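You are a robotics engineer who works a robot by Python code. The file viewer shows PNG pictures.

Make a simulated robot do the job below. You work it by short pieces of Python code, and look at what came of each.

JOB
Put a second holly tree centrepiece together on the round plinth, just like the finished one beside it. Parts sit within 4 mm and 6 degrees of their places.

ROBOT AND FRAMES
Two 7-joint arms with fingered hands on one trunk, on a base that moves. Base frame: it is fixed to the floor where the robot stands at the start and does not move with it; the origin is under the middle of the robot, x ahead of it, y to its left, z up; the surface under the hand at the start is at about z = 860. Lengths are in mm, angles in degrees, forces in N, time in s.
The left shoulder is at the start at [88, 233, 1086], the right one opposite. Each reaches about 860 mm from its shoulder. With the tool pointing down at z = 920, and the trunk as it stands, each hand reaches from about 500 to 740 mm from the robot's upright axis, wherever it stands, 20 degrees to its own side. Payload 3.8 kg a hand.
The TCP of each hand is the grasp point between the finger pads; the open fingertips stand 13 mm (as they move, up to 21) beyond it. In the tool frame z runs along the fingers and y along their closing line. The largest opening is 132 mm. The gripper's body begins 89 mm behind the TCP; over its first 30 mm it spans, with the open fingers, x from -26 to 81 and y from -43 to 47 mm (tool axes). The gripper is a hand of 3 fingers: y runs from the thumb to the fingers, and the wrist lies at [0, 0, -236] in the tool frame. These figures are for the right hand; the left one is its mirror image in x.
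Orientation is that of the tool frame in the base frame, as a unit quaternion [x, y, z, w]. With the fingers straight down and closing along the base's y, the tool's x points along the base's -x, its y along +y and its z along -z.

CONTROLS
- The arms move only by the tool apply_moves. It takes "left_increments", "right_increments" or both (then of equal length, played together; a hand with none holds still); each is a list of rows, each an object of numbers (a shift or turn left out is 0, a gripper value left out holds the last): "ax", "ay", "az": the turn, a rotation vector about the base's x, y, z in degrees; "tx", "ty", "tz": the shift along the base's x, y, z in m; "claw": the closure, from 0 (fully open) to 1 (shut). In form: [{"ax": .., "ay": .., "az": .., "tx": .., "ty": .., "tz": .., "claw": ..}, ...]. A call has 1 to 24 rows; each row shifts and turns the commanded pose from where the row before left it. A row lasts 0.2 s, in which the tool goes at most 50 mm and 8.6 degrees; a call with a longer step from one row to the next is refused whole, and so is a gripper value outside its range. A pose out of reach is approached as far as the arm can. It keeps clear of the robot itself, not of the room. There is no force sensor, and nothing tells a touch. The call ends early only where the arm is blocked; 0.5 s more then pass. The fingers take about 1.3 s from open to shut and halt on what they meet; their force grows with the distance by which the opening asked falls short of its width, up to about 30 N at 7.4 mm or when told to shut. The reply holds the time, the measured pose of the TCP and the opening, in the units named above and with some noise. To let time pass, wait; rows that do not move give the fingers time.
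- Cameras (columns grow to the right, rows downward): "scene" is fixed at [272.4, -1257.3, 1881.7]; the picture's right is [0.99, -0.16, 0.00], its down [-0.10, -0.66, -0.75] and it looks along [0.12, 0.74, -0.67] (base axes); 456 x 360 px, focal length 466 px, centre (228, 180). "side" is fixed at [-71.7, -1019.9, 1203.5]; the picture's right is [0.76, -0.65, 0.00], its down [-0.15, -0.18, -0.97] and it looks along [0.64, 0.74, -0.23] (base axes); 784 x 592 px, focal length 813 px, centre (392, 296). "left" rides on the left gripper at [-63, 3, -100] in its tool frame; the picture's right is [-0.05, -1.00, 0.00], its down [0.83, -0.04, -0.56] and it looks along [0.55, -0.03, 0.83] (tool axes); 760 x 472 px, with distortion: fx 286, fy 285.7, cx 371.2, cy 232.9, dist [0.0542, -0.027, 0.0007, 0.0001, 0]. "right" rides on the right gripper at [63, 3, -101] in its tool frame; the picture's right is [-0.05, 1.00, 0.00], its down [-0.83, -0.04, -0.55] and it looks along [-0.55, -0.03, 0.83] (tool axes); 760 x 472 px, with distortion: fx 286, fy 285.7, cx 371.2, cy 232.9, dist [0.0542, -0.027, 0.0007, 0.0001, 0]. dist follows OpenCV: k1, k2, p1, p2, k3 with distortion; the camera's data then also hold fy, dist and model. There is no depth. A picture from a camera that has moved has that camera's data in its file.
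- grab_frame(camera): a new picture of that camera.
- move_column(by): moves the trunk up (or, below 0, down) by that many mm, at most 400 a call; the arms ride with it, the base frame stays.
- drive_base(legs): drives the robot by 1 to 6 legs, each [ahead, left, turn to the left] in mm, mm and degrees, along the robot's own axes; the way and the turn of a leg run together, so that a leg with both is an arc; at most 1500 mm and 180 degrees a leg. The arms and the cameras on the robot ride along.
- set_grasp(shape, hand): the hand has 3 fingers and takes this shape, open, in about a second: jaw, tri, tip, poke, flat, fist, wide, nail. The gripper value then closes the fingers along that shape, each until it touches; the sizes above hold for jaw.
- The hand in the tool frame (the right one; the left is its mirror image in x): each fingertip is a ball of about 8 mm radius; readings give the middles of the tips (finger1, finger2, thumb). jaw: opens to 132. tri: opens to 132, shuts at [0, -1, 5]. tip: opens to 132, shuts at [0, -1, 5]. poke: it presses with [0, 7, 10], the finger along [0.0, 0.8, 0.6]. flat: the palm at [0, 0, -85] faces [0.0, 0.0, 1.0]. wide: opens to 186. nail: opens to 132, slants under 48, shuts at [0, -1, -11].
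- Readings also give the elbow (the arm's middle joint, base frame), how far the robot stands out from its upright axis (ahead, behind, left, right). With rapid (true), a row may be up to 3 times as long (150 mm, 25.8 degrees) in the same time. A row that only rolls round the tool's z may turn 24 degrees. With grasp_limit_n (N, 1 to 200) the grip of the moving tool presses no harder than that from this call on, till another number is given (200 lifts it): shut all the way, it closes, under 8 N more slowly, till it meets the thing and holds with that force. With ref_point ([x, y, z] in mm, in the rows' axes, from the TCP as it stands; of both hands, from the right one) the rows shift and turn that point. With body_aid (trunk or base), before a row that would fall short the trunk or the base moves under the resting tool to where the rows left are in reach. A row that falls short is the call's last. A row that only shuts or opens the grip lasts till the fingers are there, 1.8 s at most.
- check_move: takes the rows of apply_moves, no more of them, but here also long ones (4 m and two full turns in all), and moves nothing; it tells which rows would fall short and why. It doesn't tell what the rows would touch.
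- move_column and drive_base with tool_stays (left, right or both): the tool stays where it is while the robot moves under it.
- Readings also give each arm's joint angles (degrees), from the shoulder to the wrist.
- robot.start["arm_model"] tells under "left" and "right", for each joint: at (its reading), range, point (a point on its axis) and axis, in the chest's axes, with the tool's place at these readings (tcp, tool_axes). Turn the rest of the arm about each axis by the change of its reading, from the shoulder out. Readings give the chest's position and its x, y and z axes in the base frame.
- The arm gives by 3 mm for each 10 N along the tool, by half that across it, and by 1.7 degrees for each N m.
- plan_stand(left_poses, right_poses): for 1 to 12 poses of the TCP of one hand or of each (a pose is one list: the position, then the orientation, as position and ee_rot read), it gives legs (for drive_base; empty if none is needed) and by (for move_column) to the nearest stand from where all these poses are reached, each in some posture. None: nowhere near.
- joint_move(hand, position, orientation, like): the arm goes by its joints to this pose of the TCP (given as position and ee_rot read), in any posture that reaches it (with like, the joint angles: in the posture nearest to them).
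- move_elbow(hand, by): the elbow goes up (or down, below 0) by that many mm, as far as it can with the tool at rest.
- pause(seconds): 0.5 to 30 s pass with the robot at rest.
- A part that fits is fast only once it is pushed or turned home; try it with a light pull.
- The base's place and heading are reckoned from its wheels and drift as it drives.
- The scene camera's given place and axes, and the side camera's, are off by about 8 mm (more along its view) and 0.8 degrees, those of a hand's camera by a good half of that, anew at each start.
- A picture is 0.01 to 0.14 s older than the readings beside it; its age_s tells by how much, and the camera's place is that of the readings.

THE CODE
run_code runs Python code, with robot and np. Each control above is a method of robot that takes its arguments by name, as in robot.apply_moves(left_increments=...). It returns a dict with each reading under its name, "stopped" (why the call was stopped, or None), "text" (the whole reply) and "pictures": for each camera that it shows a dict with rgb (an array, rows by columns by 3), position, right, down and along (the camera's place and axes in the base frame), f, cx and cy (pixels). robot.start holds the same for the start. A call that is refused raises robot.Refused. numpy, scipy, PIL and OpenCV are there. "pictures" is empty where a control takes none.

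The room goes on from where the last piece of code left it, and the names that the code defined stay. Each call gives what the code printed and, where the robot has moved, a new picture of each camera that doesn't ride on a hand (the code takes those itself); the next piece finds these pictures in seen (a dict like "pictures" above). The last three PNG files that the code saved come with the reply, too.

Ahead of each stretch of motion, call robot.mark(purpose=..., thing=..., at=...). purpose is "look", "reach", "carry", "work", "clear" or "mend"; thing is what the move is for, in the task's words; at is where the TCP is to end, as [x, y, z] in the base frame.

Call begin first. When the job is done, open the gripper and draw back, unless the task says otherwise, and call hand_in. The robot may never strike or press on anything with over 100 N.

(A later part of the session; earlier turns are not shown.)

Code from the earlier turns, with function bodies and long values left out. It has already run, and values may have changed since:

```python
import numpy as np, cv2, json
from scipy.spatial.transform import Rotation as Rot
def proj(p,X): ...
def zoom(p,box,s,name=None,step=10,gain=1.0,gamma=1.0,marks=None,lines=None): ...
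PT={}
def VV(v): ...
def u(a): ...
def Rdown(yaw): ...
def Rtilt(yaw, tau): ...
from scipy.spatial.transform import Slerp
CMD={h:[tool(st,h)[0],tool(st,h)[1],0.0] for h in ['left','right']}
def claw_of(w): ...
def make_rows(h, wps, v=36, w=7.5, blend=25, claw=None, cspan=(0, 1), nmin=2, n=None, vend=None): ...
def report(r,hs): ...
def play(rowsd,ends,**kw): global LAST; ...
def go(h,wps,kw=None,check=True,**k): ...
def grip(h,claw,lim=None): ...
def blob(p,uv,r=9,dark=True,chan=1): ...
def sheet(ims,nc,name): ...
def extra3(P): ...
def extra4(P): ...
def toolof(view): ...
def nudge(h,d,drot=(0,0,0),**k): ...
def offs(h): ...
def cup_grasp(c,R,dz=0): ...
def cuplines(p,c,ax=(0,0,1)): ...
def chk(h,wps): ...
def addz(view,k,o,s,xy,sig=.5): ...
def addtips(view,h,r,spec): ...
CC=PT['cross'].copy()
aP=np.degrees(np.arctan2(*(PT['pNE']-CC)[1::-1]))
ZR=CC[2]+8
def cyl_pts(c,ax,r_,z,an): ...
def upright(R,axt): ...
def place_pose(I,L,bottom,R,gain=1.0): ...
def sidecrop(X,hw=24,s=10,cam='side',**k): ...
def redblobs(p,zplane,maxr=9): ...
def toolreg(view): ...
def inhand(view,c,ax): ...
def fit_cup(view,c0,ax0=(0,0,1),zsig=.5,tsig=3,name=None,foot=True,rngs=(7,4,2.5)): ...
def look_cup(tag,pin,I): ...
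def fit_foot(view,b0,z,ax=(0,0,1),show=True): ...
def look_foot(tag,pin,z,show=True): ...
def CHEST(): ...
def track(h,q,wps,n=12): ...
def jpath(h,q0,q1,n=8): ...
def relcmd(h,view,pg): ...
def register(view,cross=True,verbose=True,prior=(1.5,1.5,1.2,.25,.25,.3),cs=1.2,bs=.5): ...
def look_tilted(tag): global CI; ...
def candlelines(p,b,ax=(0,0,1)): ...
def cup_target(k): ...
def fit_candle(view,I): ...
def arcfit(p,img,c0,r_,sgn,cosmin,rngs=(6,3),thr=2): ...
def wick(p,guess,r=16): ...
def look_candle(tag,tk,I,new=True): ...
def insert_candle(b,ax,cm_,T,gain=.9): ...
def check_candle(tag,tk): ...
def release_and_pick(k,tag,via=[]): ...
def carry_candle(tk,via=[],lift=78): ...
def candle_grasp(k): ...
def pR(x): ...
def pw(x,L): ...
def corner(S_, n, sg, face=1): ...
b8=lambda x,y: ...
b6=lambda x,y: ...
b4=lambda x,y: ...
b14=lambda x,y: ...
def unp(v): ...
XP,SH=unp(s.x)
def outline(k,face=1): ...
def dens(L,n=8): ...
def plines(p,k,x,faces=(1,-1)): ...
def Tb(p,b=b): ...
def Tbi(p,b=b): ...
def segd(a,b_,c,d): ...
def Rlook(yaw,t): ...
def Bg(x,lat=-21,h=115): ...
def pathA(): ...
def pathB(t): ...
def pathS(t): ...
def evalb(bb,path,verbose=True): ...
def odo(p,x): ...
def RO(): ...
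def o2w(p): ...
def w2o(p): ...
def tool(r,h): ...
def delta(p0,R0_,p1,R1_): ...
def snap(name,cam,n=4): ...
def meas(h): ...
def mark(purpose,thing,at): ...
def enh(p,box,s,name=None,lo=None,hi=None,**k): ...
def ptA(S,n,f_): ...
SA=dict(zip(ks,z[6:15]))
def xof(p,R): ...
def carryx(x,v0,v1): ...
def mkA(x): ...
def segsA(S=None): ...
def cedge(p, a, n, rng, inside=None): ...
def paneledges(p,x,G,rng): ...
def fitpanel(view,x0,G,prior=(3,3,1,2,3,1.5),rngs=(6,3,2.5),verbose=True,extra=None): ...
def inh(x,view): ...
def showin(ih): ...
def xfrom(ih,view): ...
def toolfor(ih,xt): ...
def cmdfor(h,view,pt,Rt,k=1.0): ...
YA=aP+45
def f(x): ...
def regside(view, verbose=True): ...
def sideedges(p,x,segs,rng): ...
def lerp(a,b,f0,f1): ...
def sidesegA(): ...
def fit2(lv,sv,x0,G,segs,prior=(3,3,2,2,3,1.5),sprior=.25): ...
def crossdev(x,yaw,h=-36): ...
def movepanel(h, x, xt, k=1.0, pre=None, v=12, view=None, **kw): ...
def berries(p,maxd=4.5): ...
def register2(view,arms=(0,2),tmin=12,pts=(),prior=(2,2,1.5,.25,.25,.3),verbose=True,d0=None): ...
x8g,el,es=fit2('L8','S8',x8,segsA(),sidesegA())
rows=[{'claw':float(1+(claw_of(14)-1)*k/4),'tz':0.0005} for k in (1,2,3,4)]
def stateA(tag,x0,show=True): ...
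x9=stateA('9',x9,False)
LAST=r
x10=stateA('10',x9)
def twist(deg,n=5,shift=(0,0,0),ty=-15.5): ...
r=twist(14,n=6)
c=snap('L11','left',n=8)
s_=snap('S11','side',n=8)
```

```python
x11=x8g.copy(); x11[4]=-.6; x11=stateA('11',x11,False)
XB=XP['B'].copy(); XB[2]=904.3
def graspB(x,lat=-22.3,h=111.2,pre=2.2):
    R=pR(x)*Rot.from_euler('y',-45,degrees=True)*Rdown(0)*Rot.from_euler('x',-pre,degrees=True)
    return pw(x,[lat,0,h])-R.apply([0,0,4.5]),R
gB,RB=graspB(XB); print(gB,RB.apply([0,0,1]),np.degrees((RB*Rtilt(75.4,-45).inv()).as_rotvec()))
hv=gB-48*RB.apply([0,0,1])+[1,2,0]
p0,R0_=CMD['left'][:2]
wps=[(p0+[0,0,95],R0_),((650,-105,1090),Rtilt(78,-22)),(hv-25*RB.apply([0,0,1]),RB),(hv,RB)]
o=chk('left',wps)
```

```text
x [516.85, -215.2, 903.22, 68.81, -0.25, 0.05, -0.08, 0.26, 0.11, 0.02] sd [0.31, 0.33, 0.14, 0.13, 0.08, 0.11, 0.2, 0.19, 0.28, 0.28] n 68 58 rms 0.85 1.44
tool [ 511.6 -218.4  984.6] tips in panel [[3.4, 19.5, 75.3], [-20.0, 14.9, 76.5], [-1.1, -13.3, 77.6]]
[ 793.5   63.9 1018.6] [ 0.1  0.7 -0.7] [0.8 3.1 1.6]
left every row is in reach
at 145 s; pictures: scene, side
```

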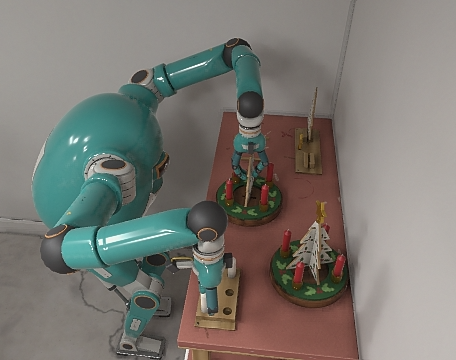

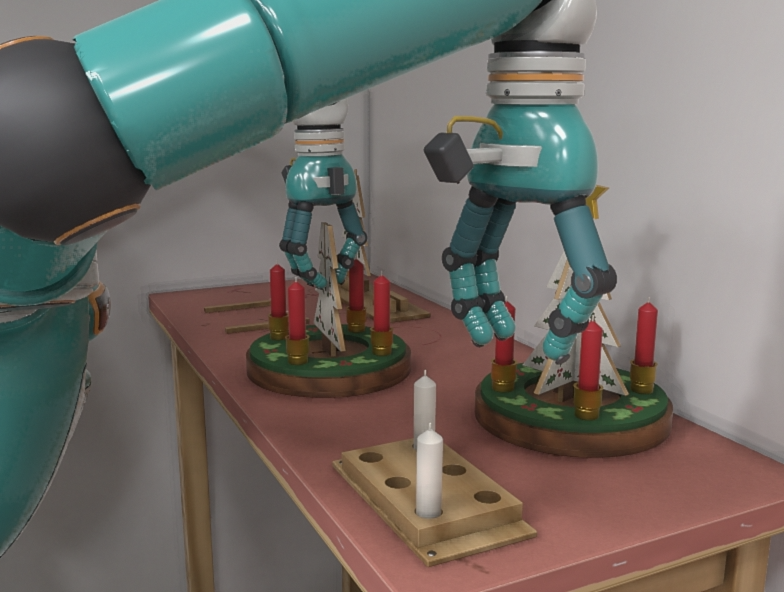

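```python
XA_seat=x11.copy()
mark('clear','tree panel with the slot at the top',p0+[0,0,95])
grip('left',claw_of(28))
rows,end=make_rows('left',wps,v=34,blend=22)
o=robot.check_move(left_increments=rows); print(len(rows),o['text'][:200])
assert 'every row is in reach' in o['text']
mark('reach','tree panel with the slot at the bottom',gB)
r=play({'left':rows},{'left':end})
c=snap('L12','left',n=12); s_=snap('S12','side',n=12)
def ptB(n,f_):
    a,h={'t3':(-66.0,0),'t2':(-53.3,48.7),'t1':(-39.2,96.6),'sh':(-7.4,164.5),'tb':(-2.5,174.5),'tf':(2.5,174.5),'sf':(7.4,164.5)}[n]; return [a,f_*SA['t'],h]
def mkB(x): return [pw(x,ptB(n,f_)) for n in ('t3','t2','t1','sh','tb','tf','sf') for f_ in (1,-1)]
enh(c,(260,0,480,330),4,'a.png',step=20,marks=proj(c,mkB(XB)+[PT['ts2'],PT['ts1']]))
zoom(s_,(290,130,420,370),5,'b.png',lines=plines(s_,'B',XB,(1,))+plines(s_,'A',XA_seat,(1,)),gamma=.8)
```

```text
left at [ 511.4 -220.   984.5] err [ 0.1 -2.2 -0.5] rot err [0.19, -0.08, -0.1] w 28.0 elbow [520.4, 84.8, 1219.8] q [138.0, 37.0, -82.0, 94.0, -68.0, 87.0, 92.0]
   tips [[-12.1, 22.0, 5.1], [12.3, 21.3, 5.4], [-0.3, -23.2, 4.0]]
t 145.3 chest [139.1, -80.5, 1074.7]
16 every row is in reach
left fingertips at the last pose, as now bent (base frame): [[771.0, 53.0, 1059.0], [767.0, 36.0, 1042.0], [812.0, 34.0, 1049.0]]
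left at [ 788.9   29.3 1053.8] err [ 0.2 -3.1  1.3] rot err [0.06, -0.12, 0.14] w 28.4 elbow [518.2, 40.4, 1200.6] q [140.0, 28.0, -121.0, 34.0, -83.0, 110.0, 18.0]
   tips [[-12.1, 22.0, 5.1], [12.3, 21.3, 5.4], [-0.3, -23.2, 4.0]]
t 149.0 chest [139.1, -80.6, 1075.1]
at 149 s; pictures: scene, side, a.png, b.png
```

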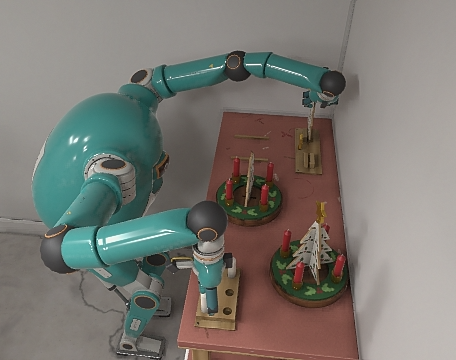

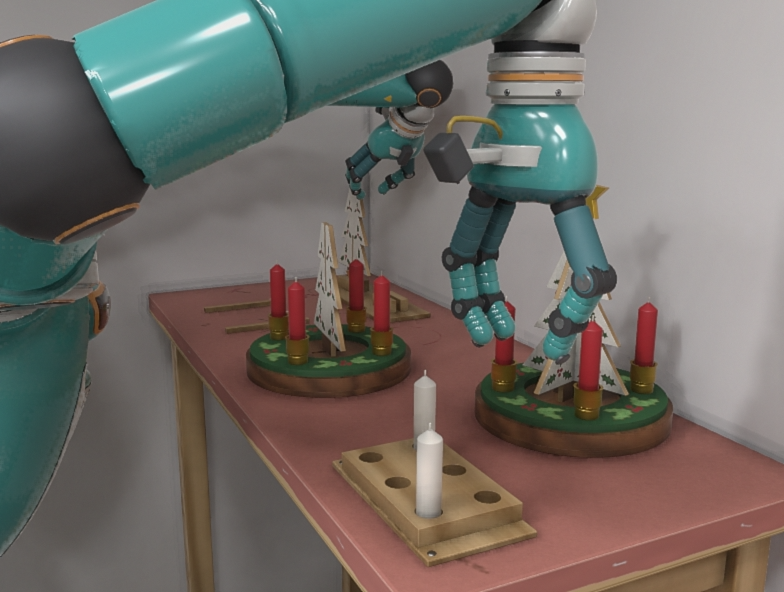

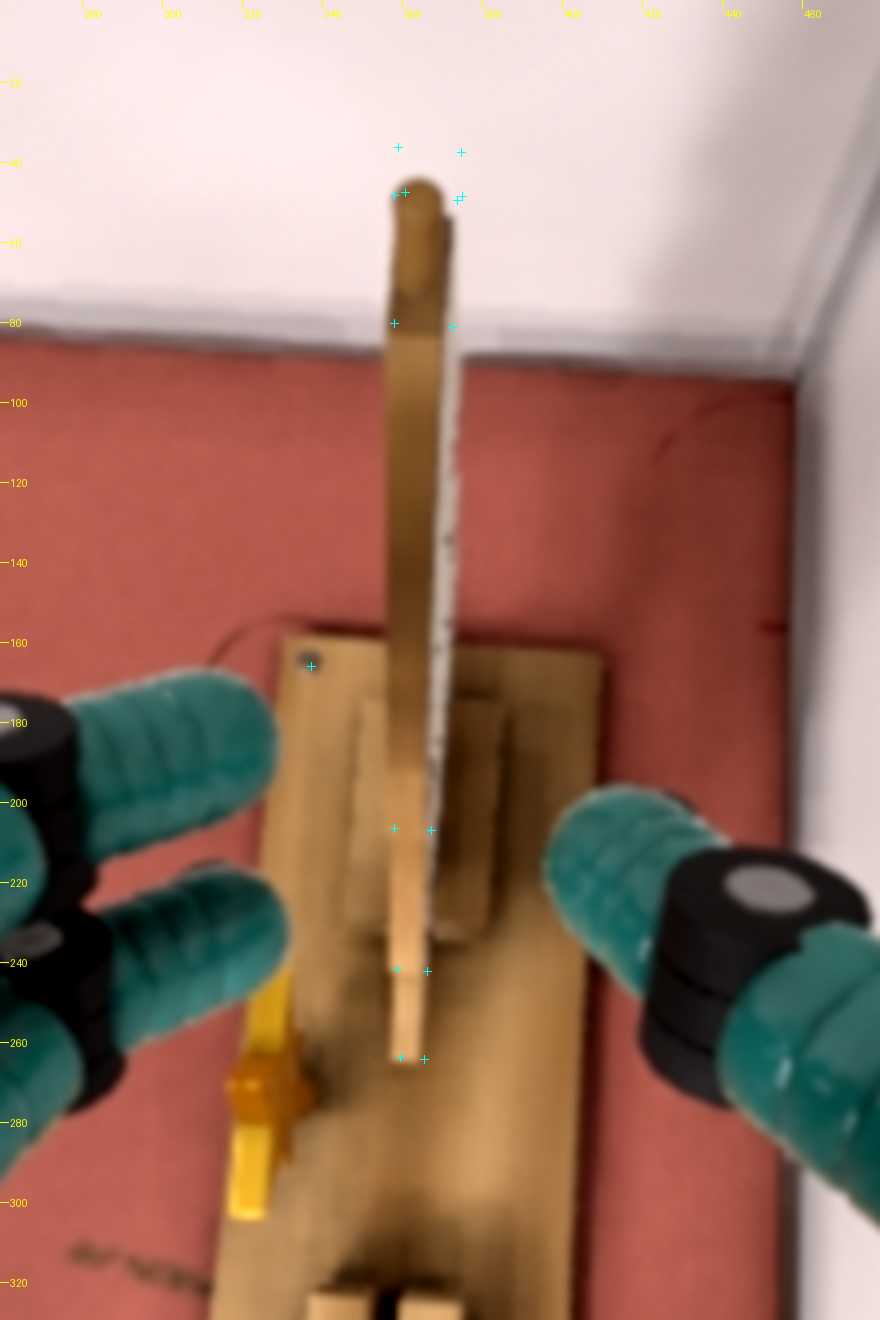

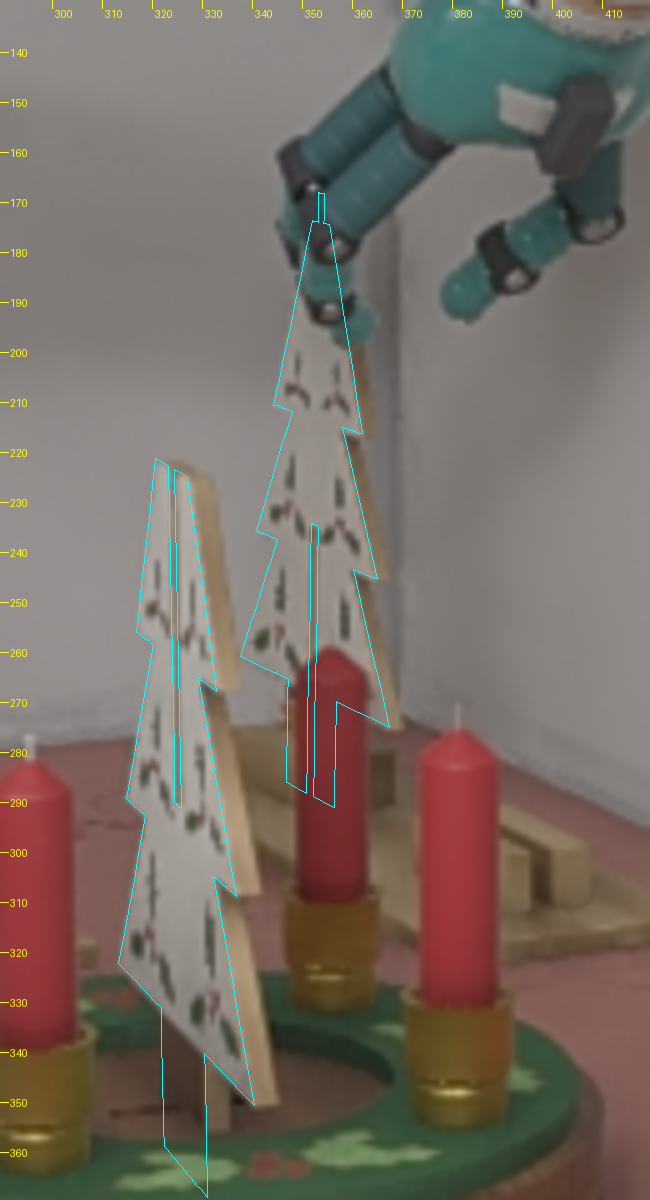

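```python
SB=dict(t=2.95,wB=7.4,hB=164.5,w1=39.2,h1=96.6,w2=53.3,h2=48.7,w3=66.0)
def segsB(S=None):
    S=S or SB
    return dict(long=[((-S['w1'],S['h1']),(-S['wB'],S['hB']),(.05,.95),14),((-S['w2'],S['h2']),(-21.9,S['h1']),(.06,.5),4),((-S['w3'],0),(-33.1,S['h2']),(.06,.4),3)],
                tr=[((-S['w1'],S['h1']),1),((-S['w2'],S['h2']),1),((-S['w3'],0),1),((-S['wB'],S['hB']),1)],t=S['t'])
xb0=XB.copy(); xb0[:3]+=0.8*u(165.5)
xb12,es=fitpanel('L12',xb0,segsB(),prior=(3,3,1,1,2,.3),rngs=(3,2.5,2))
c=VV('L12')
sheet([enh(c,(340,35,390,95),10,step=5,marks=es),enh(c,(340,185,390,275),10,step=5,marks=es),enh(c,(300,225,350,315),10,step=5)],3,'a.png')
p,R=toolof('L12'); print(p, blob(c,(337,165),r=6,chan=0),proj(c,PT['ts2']))
print(robot.grab_frame(camera='left').keys())
```

```text
L12 x [795.25, 88.78, 904.46, 75.19, 1.8, -0.13] sd [0.94, 0.39, 0.73, 0.81, 0.29, 0.21] n 54 rms 0.44
[ 788.    30.1 1052.7] (array([336.9, 164.6]), np.float64(2.8650273119541407)) [[337.3 166. ]]
dict_keys(['stopped', 'text', 'taken', 'pictures'])
at 149 s; pictures: a.png
```

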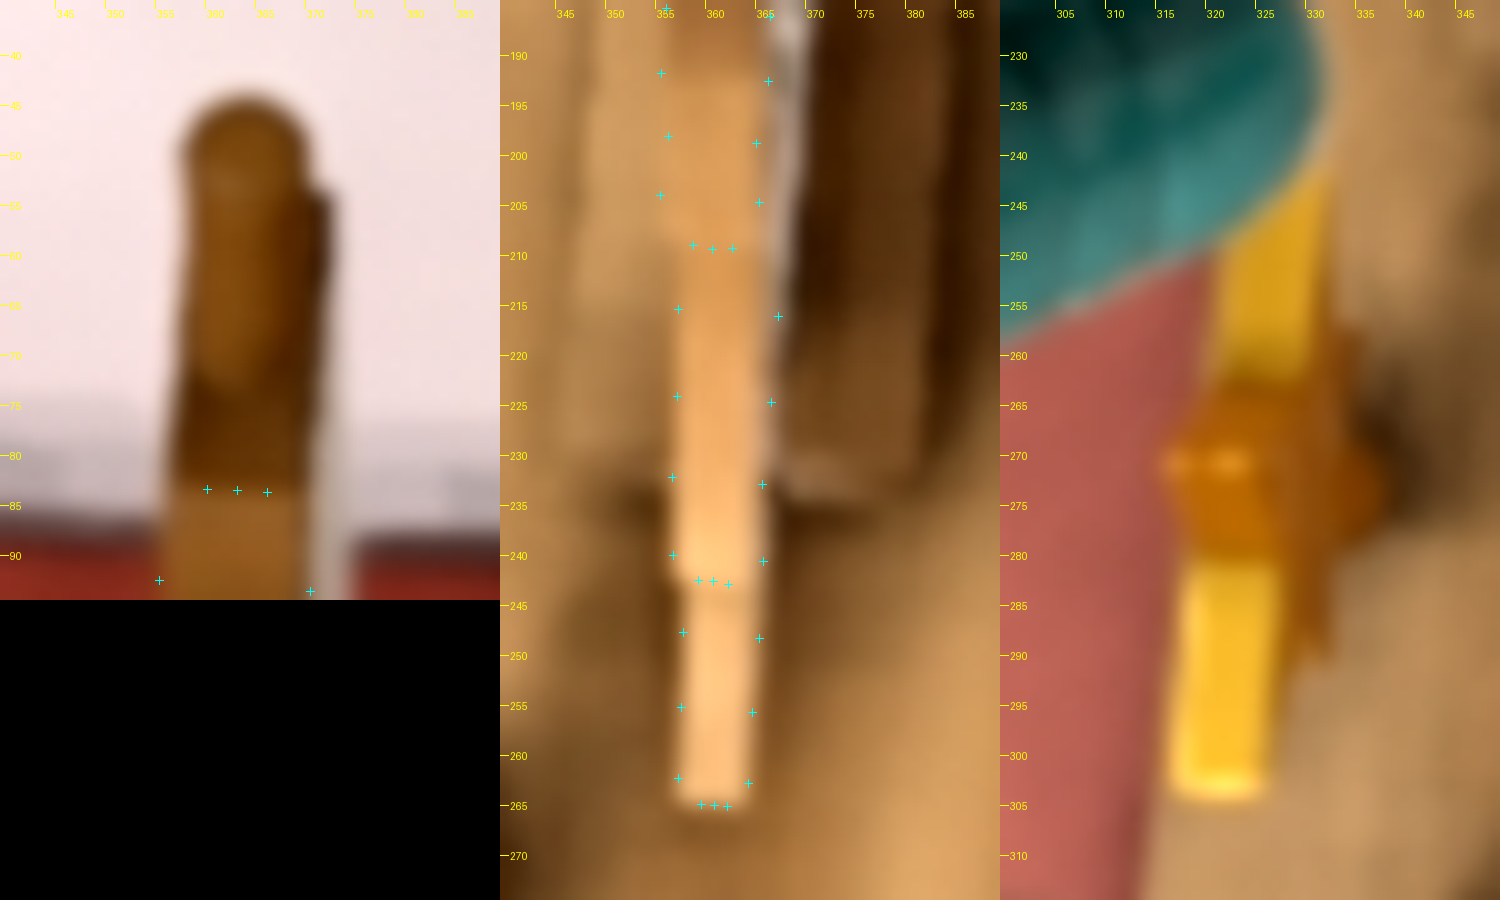

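```python
xb=xb12.copy(); xb[3]=75.4
gB,RB2=graspB(xb); tp=relcmd('left','L12',gB); print(tp-CMD['left'][0])
r=go('left',[(tp,RB2)],v=18,claw=claw_of(22))
c=snap('L13','left',n=12)
xb13,es=fitpanel('L13',xb,segsB(),prior=(3,3,1.2,1,1,.3),rngs=(6,3,2))
p,R=toolreg('L13'); tips=np.array(LAST['left_fingertips']); print('tips in panel',pR(xb13).inv().apply(p+R.apply(tips)-xb13[:3]).round(1).tolist())
enh(c,(260,0,480,330),4,'a.png',step=20,marks=es)
```

```text
[  4.4  32.8 -34. ]
left at [ 793.9   62.5 1018.5] err [ 0.8 -2.7  0. ] rot err [-0.3, -0.25, 0.28] w 22.1 elbow [527.4, 77.5, 1206.7] q [139.0, 35.0, -121.0, 46.0, -83.0, 105.0, 24.0]
   tips [[-11.4, 18.5, 5.9], [12.0, 18.9, 4.2], [-0.2, -20.4, 4.0]]
t 150.1 chest [139.0, -80.5, 1075.1]
L13 x [795.38, 88.81, 904.22, 75.56, 1.79, -0.24] sd [0.84, 0.31, 0.62, 0.73, 0.26, 0.19] n 52 rms 0.46
tips in panel [[-13.6, 18.3, 117.9], [-31.4, 18.5, 102.6], [-21.7, -20.7, 110.5]]
at 150 s; pictures: scene, side, a.png
```

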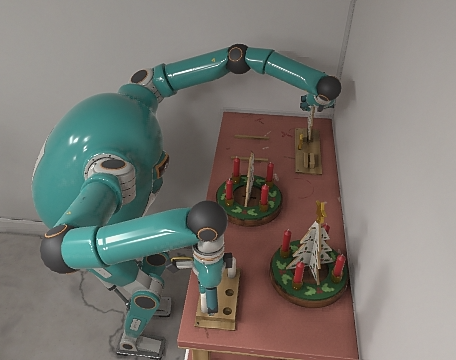

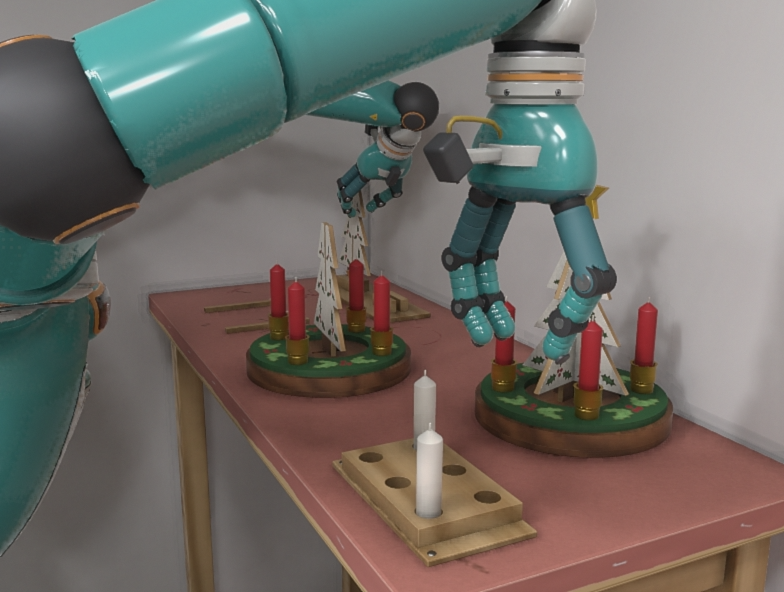

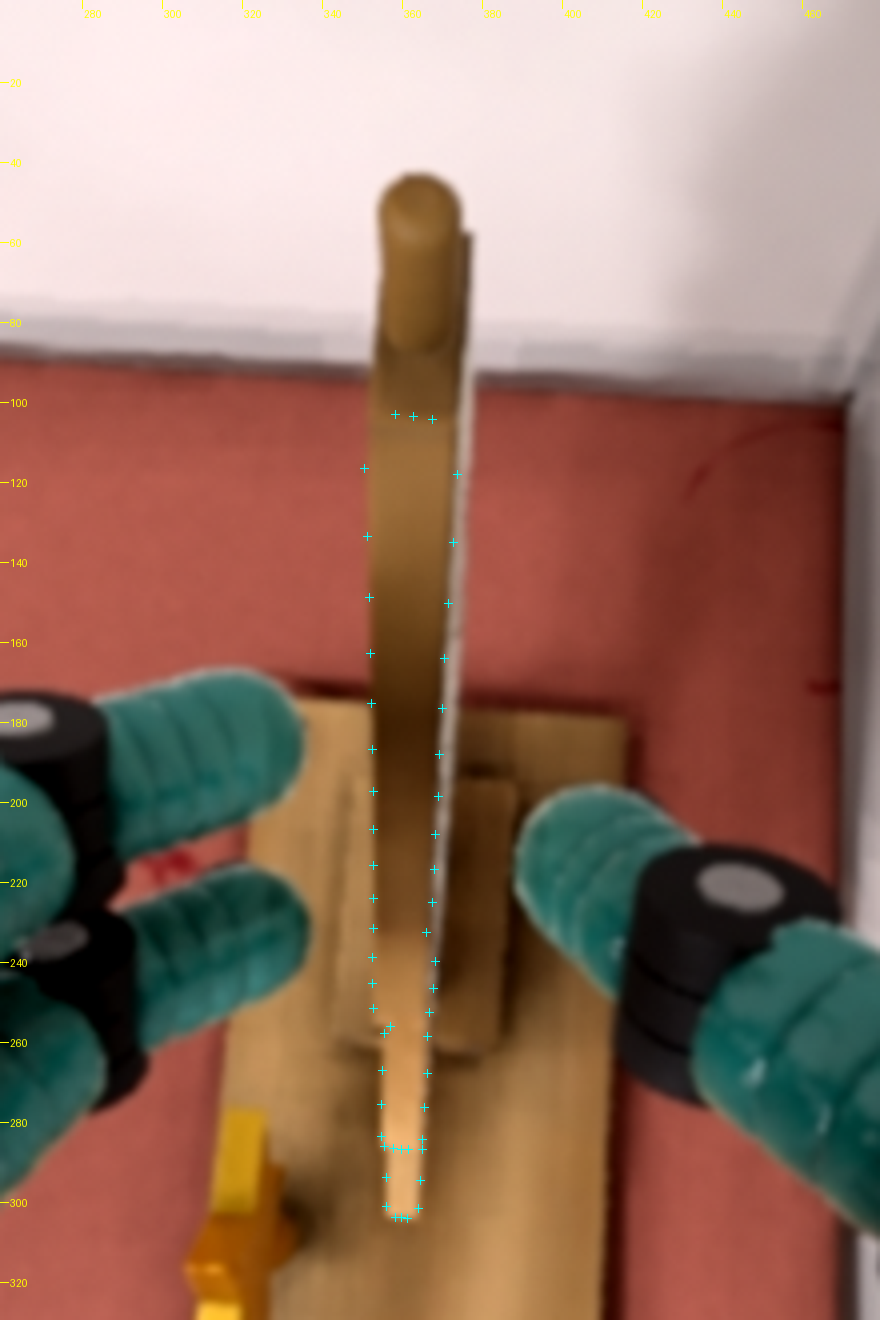

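```python
IB13=inh(xb13,'L13'); showin(IB13)
grip('left',1.0,lim=15)
c=snap('L14','left',n=12)
xb14,es=fitpanel('L14',xfrom(IB13,'L14'),segsB(),prior=(3,3,.5,2,2,1),rngs=(6,3,2)); IB14=inh(xb14,'L14'); showin(IB14)
p,R=toolreg('L14'); tips=np.array(LAST['left_fingertips']); print('tips in panel',pR(xb14).inv().apply(p+R.apply(tips)-xb14[:3]).round(1).tolist())
enh(c,(260,0,480,330),4,'a.png',step=20,marks=es)
```

```text
in hand: origin [62.13, -2.77, 98.42] trunk end [88.9, -3.6, 125.37] rot [-1.83, 44.77, -1.11]
left at [ 793.8   62.2 1018.7] err [ 0.7 -3.   0.2] rot err [-0.3, -0.25, 0.28] w 1.2 elbow [527.4, 77.5, 1206.7] q [139.0, 35.0, -121.0, 46.0, -83.0, 105.0, 24.0]
   tips [[-12.0, 7.8, 4.9], [11.9, 7.9, 4.8], [-1.1, -9.9, 4.2]]
t 151.6 chest [139.0, -80.5, 1075.1]
L14 x [795.17, 87.73, 903.7, 74.83, 2.48, 0.15] sd [1.08, 0.39, 0.75, 0.94, 0.33, 0.24] n 54 rms 0.54
in hand: origin [63.15, -2.89, 98.37] trunk end [90.06, -3.25, 125.2] rot [-1.46, 45.07, -2.05]
tips in panel [[-13.5, 9.0, 119.3], [-30.5, 8.6, 102.5], [-21.0, -9.0, 111.9]]
at 152 s; pictures: scene, side, a.png
```

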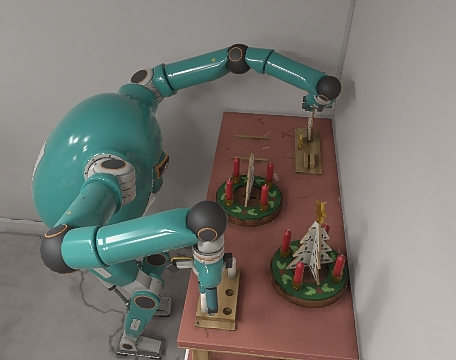

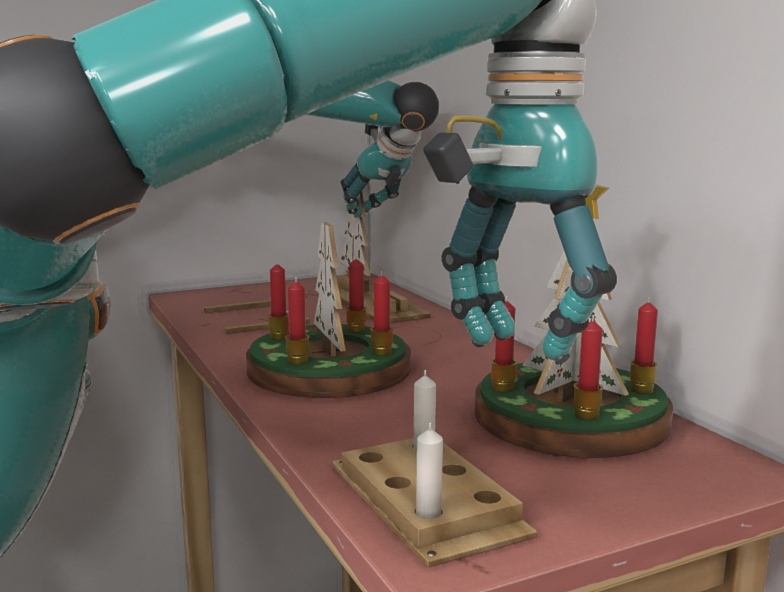

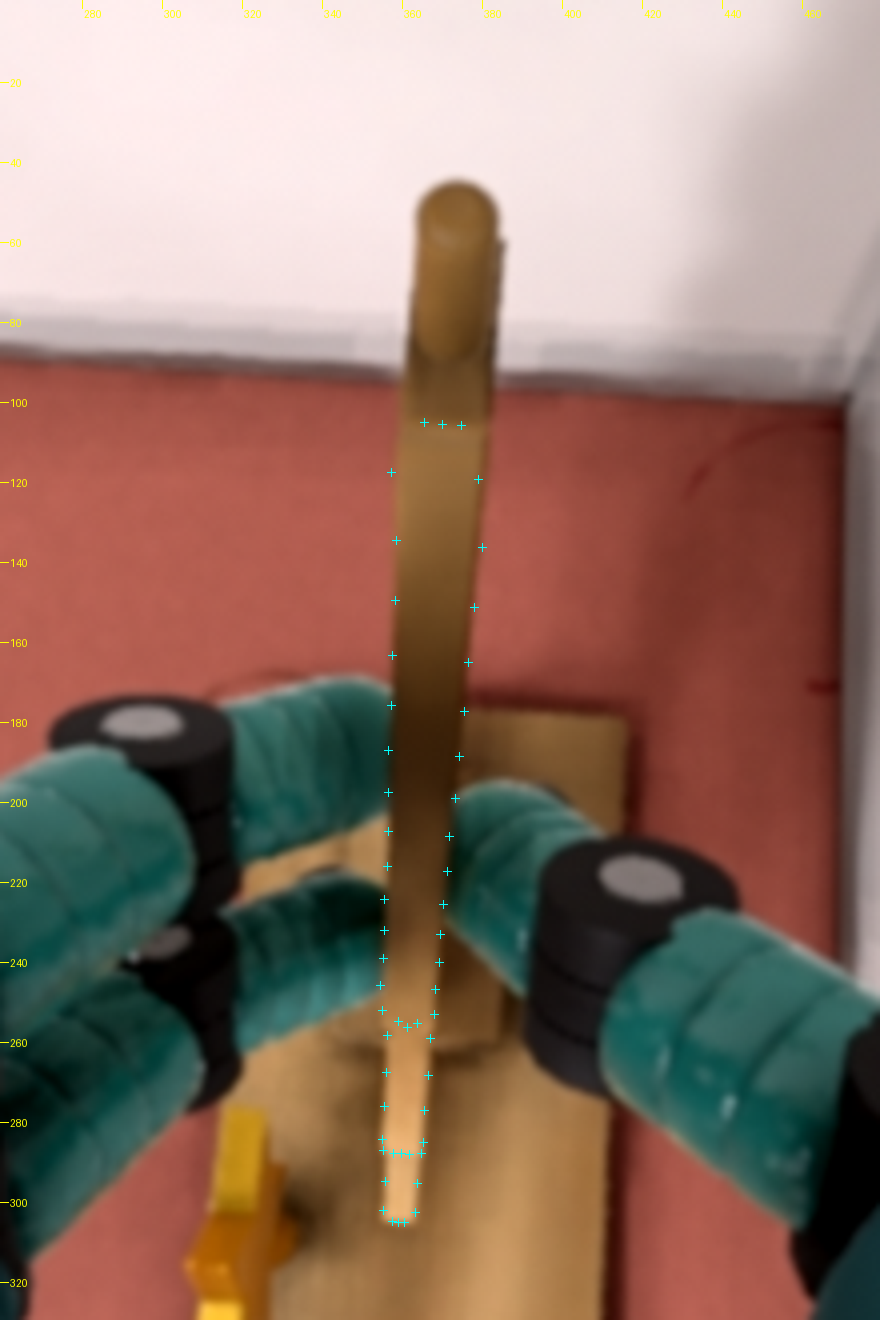

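```python
YB=XA_seat[3]-90-0.2
Atop=pw(XA_seat,[0,0,145]); print('A top',Atop,'YB',YB)
xt=np.r_[Atop[:2],Atop[2]+8+38,YB,0,0]
pt,Rt=toolfor(IB14,xt); p0,R0_=CMD['left'][:2]
pw14,Rw14=toolof('L14'); Rc=Rt*Rw14.inv()*R0_; pc=pt+np.array([0.3,1.0,0])
up=pR(xb14).apply([0,0,1]); Rm=Slerp([0,1],Rot.concatenate([R0_,Rc]))
wps=[(p0+up*10,R0_),(p0+up*70,R0_),(p0*.55+pc*.45+[0,0,85],Rm(.5)),(p0*.12+pc*.88+[0,0,34],Rm(.92)),(pc+[0,0,10],Rc),(pc,Rc)]
rows,end=make_rows('left',wps,v=32,w=7,blend=25); print(len(rows),pc)
o=robot.check_move(left_increments=rows); print(o['text'][:600])
# swept clearance of the panel from candles and the short panel
p,R=p0.copy(),R0_; ol=np.vstack([dens(outline('B',0))]); oa=pw(XA_seat,dens(outline('A',0)))
cand=np.array([np.r_[PT[k][:2],z] for k in ('pNE','pNW','pSE','pSW') for z in np.arange(900,996,5)]+[[749+a*.25,25+a*.97,z] for a,z in ((0,930),(-27,912),(27,912))])
for rw in rows:
    p=p+RO().apply([rw['tx'],rw['ty'],rw['tz']])*1000; R=Rot.from_rotvec(np.radians(RO().apply([rw['ax'],rw['ay'],rw['az']])))*R
    W=p+R.apply(IB14[0]+IB14[1].apply(ol)); print(p.round(0),int(np.linalg.norm(W[:,None]-cand[None],axis=2).min()),int(np.linalg.norm(W[:,None]-oa[None],axis=2).min()),'wall',int(846-(W@[.968,-.252,0]).max()))
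```

```text
A top [ 516.3 -214.9 1048.2] YB -21.388265218476914
19 [ 493.5 -204.  1208.4]
every row is in reach
left fingertips at the last pose, as now bent (base frame): [[510.0, -199.0, 1214.0], [494.0, -193.0, 1197.0], [496.0, -213.0, 1206.0]]
[ 794.   65. 1030.] 28 298 wall 90
[ 795.   65. 1054.] 31 300 wall 89
[ 793.   62. 1083.] 39 302 wall 90
[ 779.   49. 1101.] 41 286 wall 97
[ 759.   32. 1115.] 36 262 wall 101
[ 740.   15. 1129.] 47 239 wall 105
[ 720.   -2. 1144.] 61 218 wall 109
[ 701.  -19. 1158.] 77 197 wall 114
[ 682.  -36. 1172.] 100 177 wall 120
[ 662.  -53. 1185.] 125 159 wall 126
[ 641.  -72. 1193.] 131 140 wall 135
[ 619.  -91. 1198.] 115 119 wall 144
[ 598. -110. 1203.] 96 101 wall 156
[ 576. -130. 1209.] 83 85 wall 168
[ 554. -149. 1214.] 74 62 wall 181
[ 533. -169. 1218.] 71 38 wall 196
[ 510. -189. 1219.] 80 19 wall 213
[ 495. -203. 1218.] 91 17 wall 224
[ 493. -204. 1208.] 85 8 wall 225
at 152 s; pictures: scene, side
```

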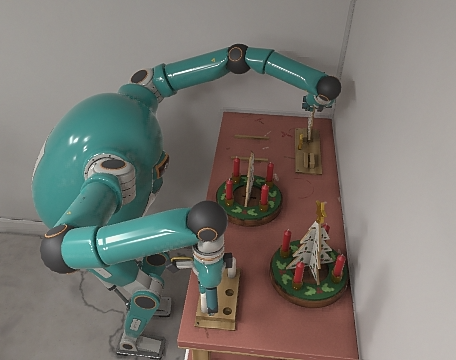

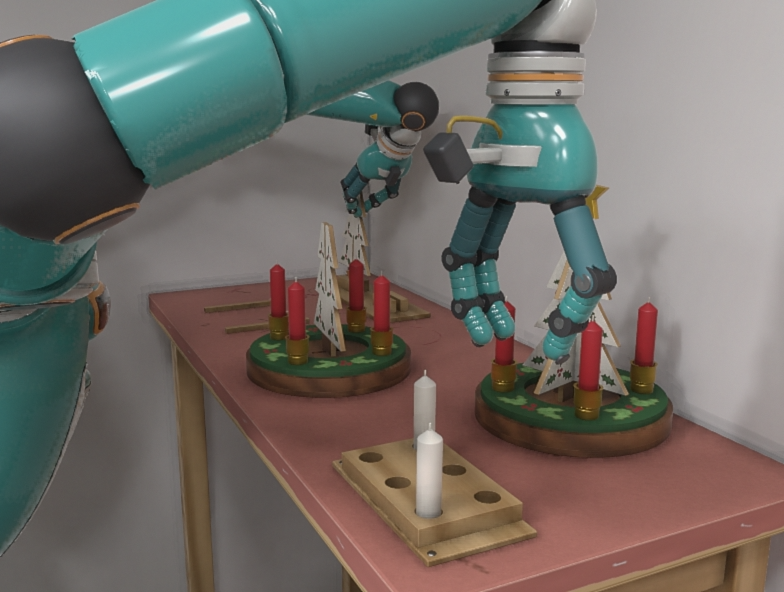

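```python
mark('carry','tree panel with the slot at the bottom',toolfor(IB14,np.r_[CC[:2],903.3,YB,0,0])[0])
r=play({'left':rows},{'left':end})
c=snap('L15','left',n=12); s_=snap('S15','side',n=12)
xb15=xfrom(IB14,'L15'); print(xb15)
enh(c,(220,0,520,400),3,'a.png',step=20,marks=proj(c,mkB(xb15)+mkA(XA_seat)))
zoom(s_,(260,60,400,300),5,'b.png',lines=plines(s_,'B',xb15,(-1,))+plines(s_,'A',XA_seat,(1,)),gamma=.8)
```

```text
left at [ 494.1 -206.  1209.6] err [ 0.6 -2.   1.2] rot err [0.26, -0.08, -0.17] w 2.0 elbow [445.0, 122.8, 1334.8] q [161.0, 44.0, -72.0, 107.0, -86.0, 98.0, 1.0]
   tips [[-12.2, 6.2, 5.7], [11.9, 7.9, 4.8], [-1.1, -9.9, 4.2]]
t 155.8 chest [138.6, -80.3, 1075.8]
[ 516.8 -215.4 1094.2  -21.8    0.6   -0.2]
at 156 s; pictures: scene, side, a.png, b.png
```

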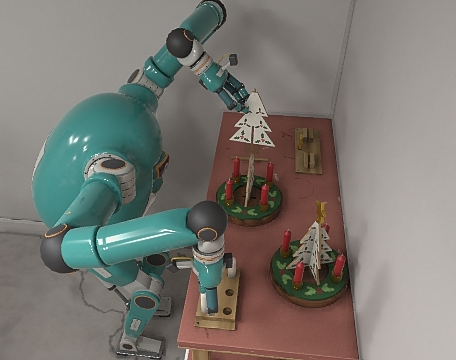

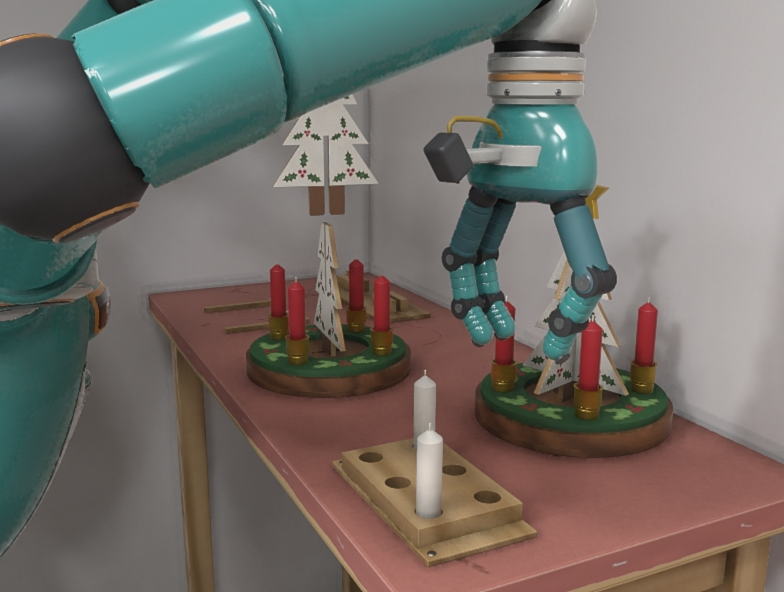

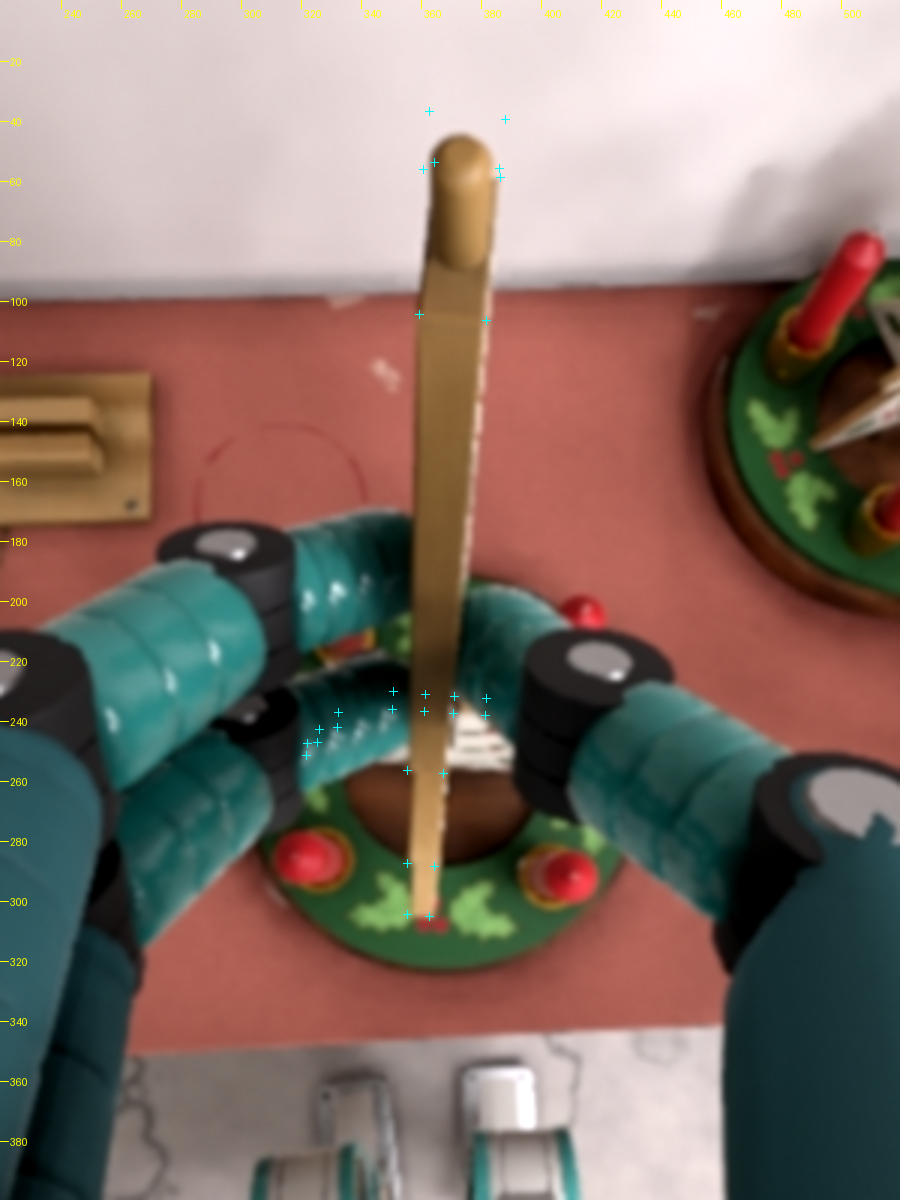

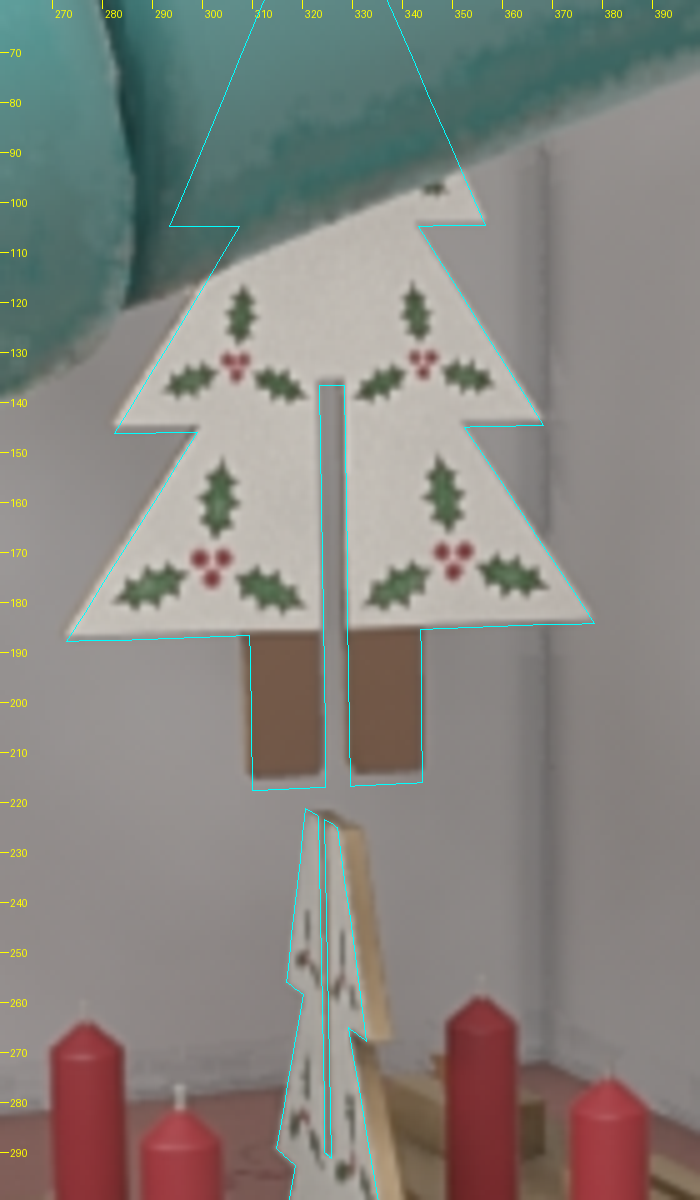

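```python
c=VV('L15')
W_=[np.r_[PT[k][:2],995.5] for k in ('pNW','pSW','pSE')]
RC=CC[:2]+(-0.75*u(aP-45)+0.58*u(aP+45))[:2]
ring=[proj(c,[np.r_[RC+r_*u(a)[:2],ZR] for a in range(0,361,3)]) for r_ in (50,100)]
enh(c,(295,190,440,335),10,'a.png',step=10,marks=proj(c,W_+[np.r_[CC[:2],ZR]-70*u(aP-45)+.4*u(aP+45)]),lines=ring)
zoom(c,(0,0,760,472),2,'b.png',step=50,marks=proj(c,[PT[k] for k in ('ts1','ts2','m1','m2','m3','cs2','tEn','tWn','k2')]))
```

```text
at 156 s; pictures: a.png, b.png
```

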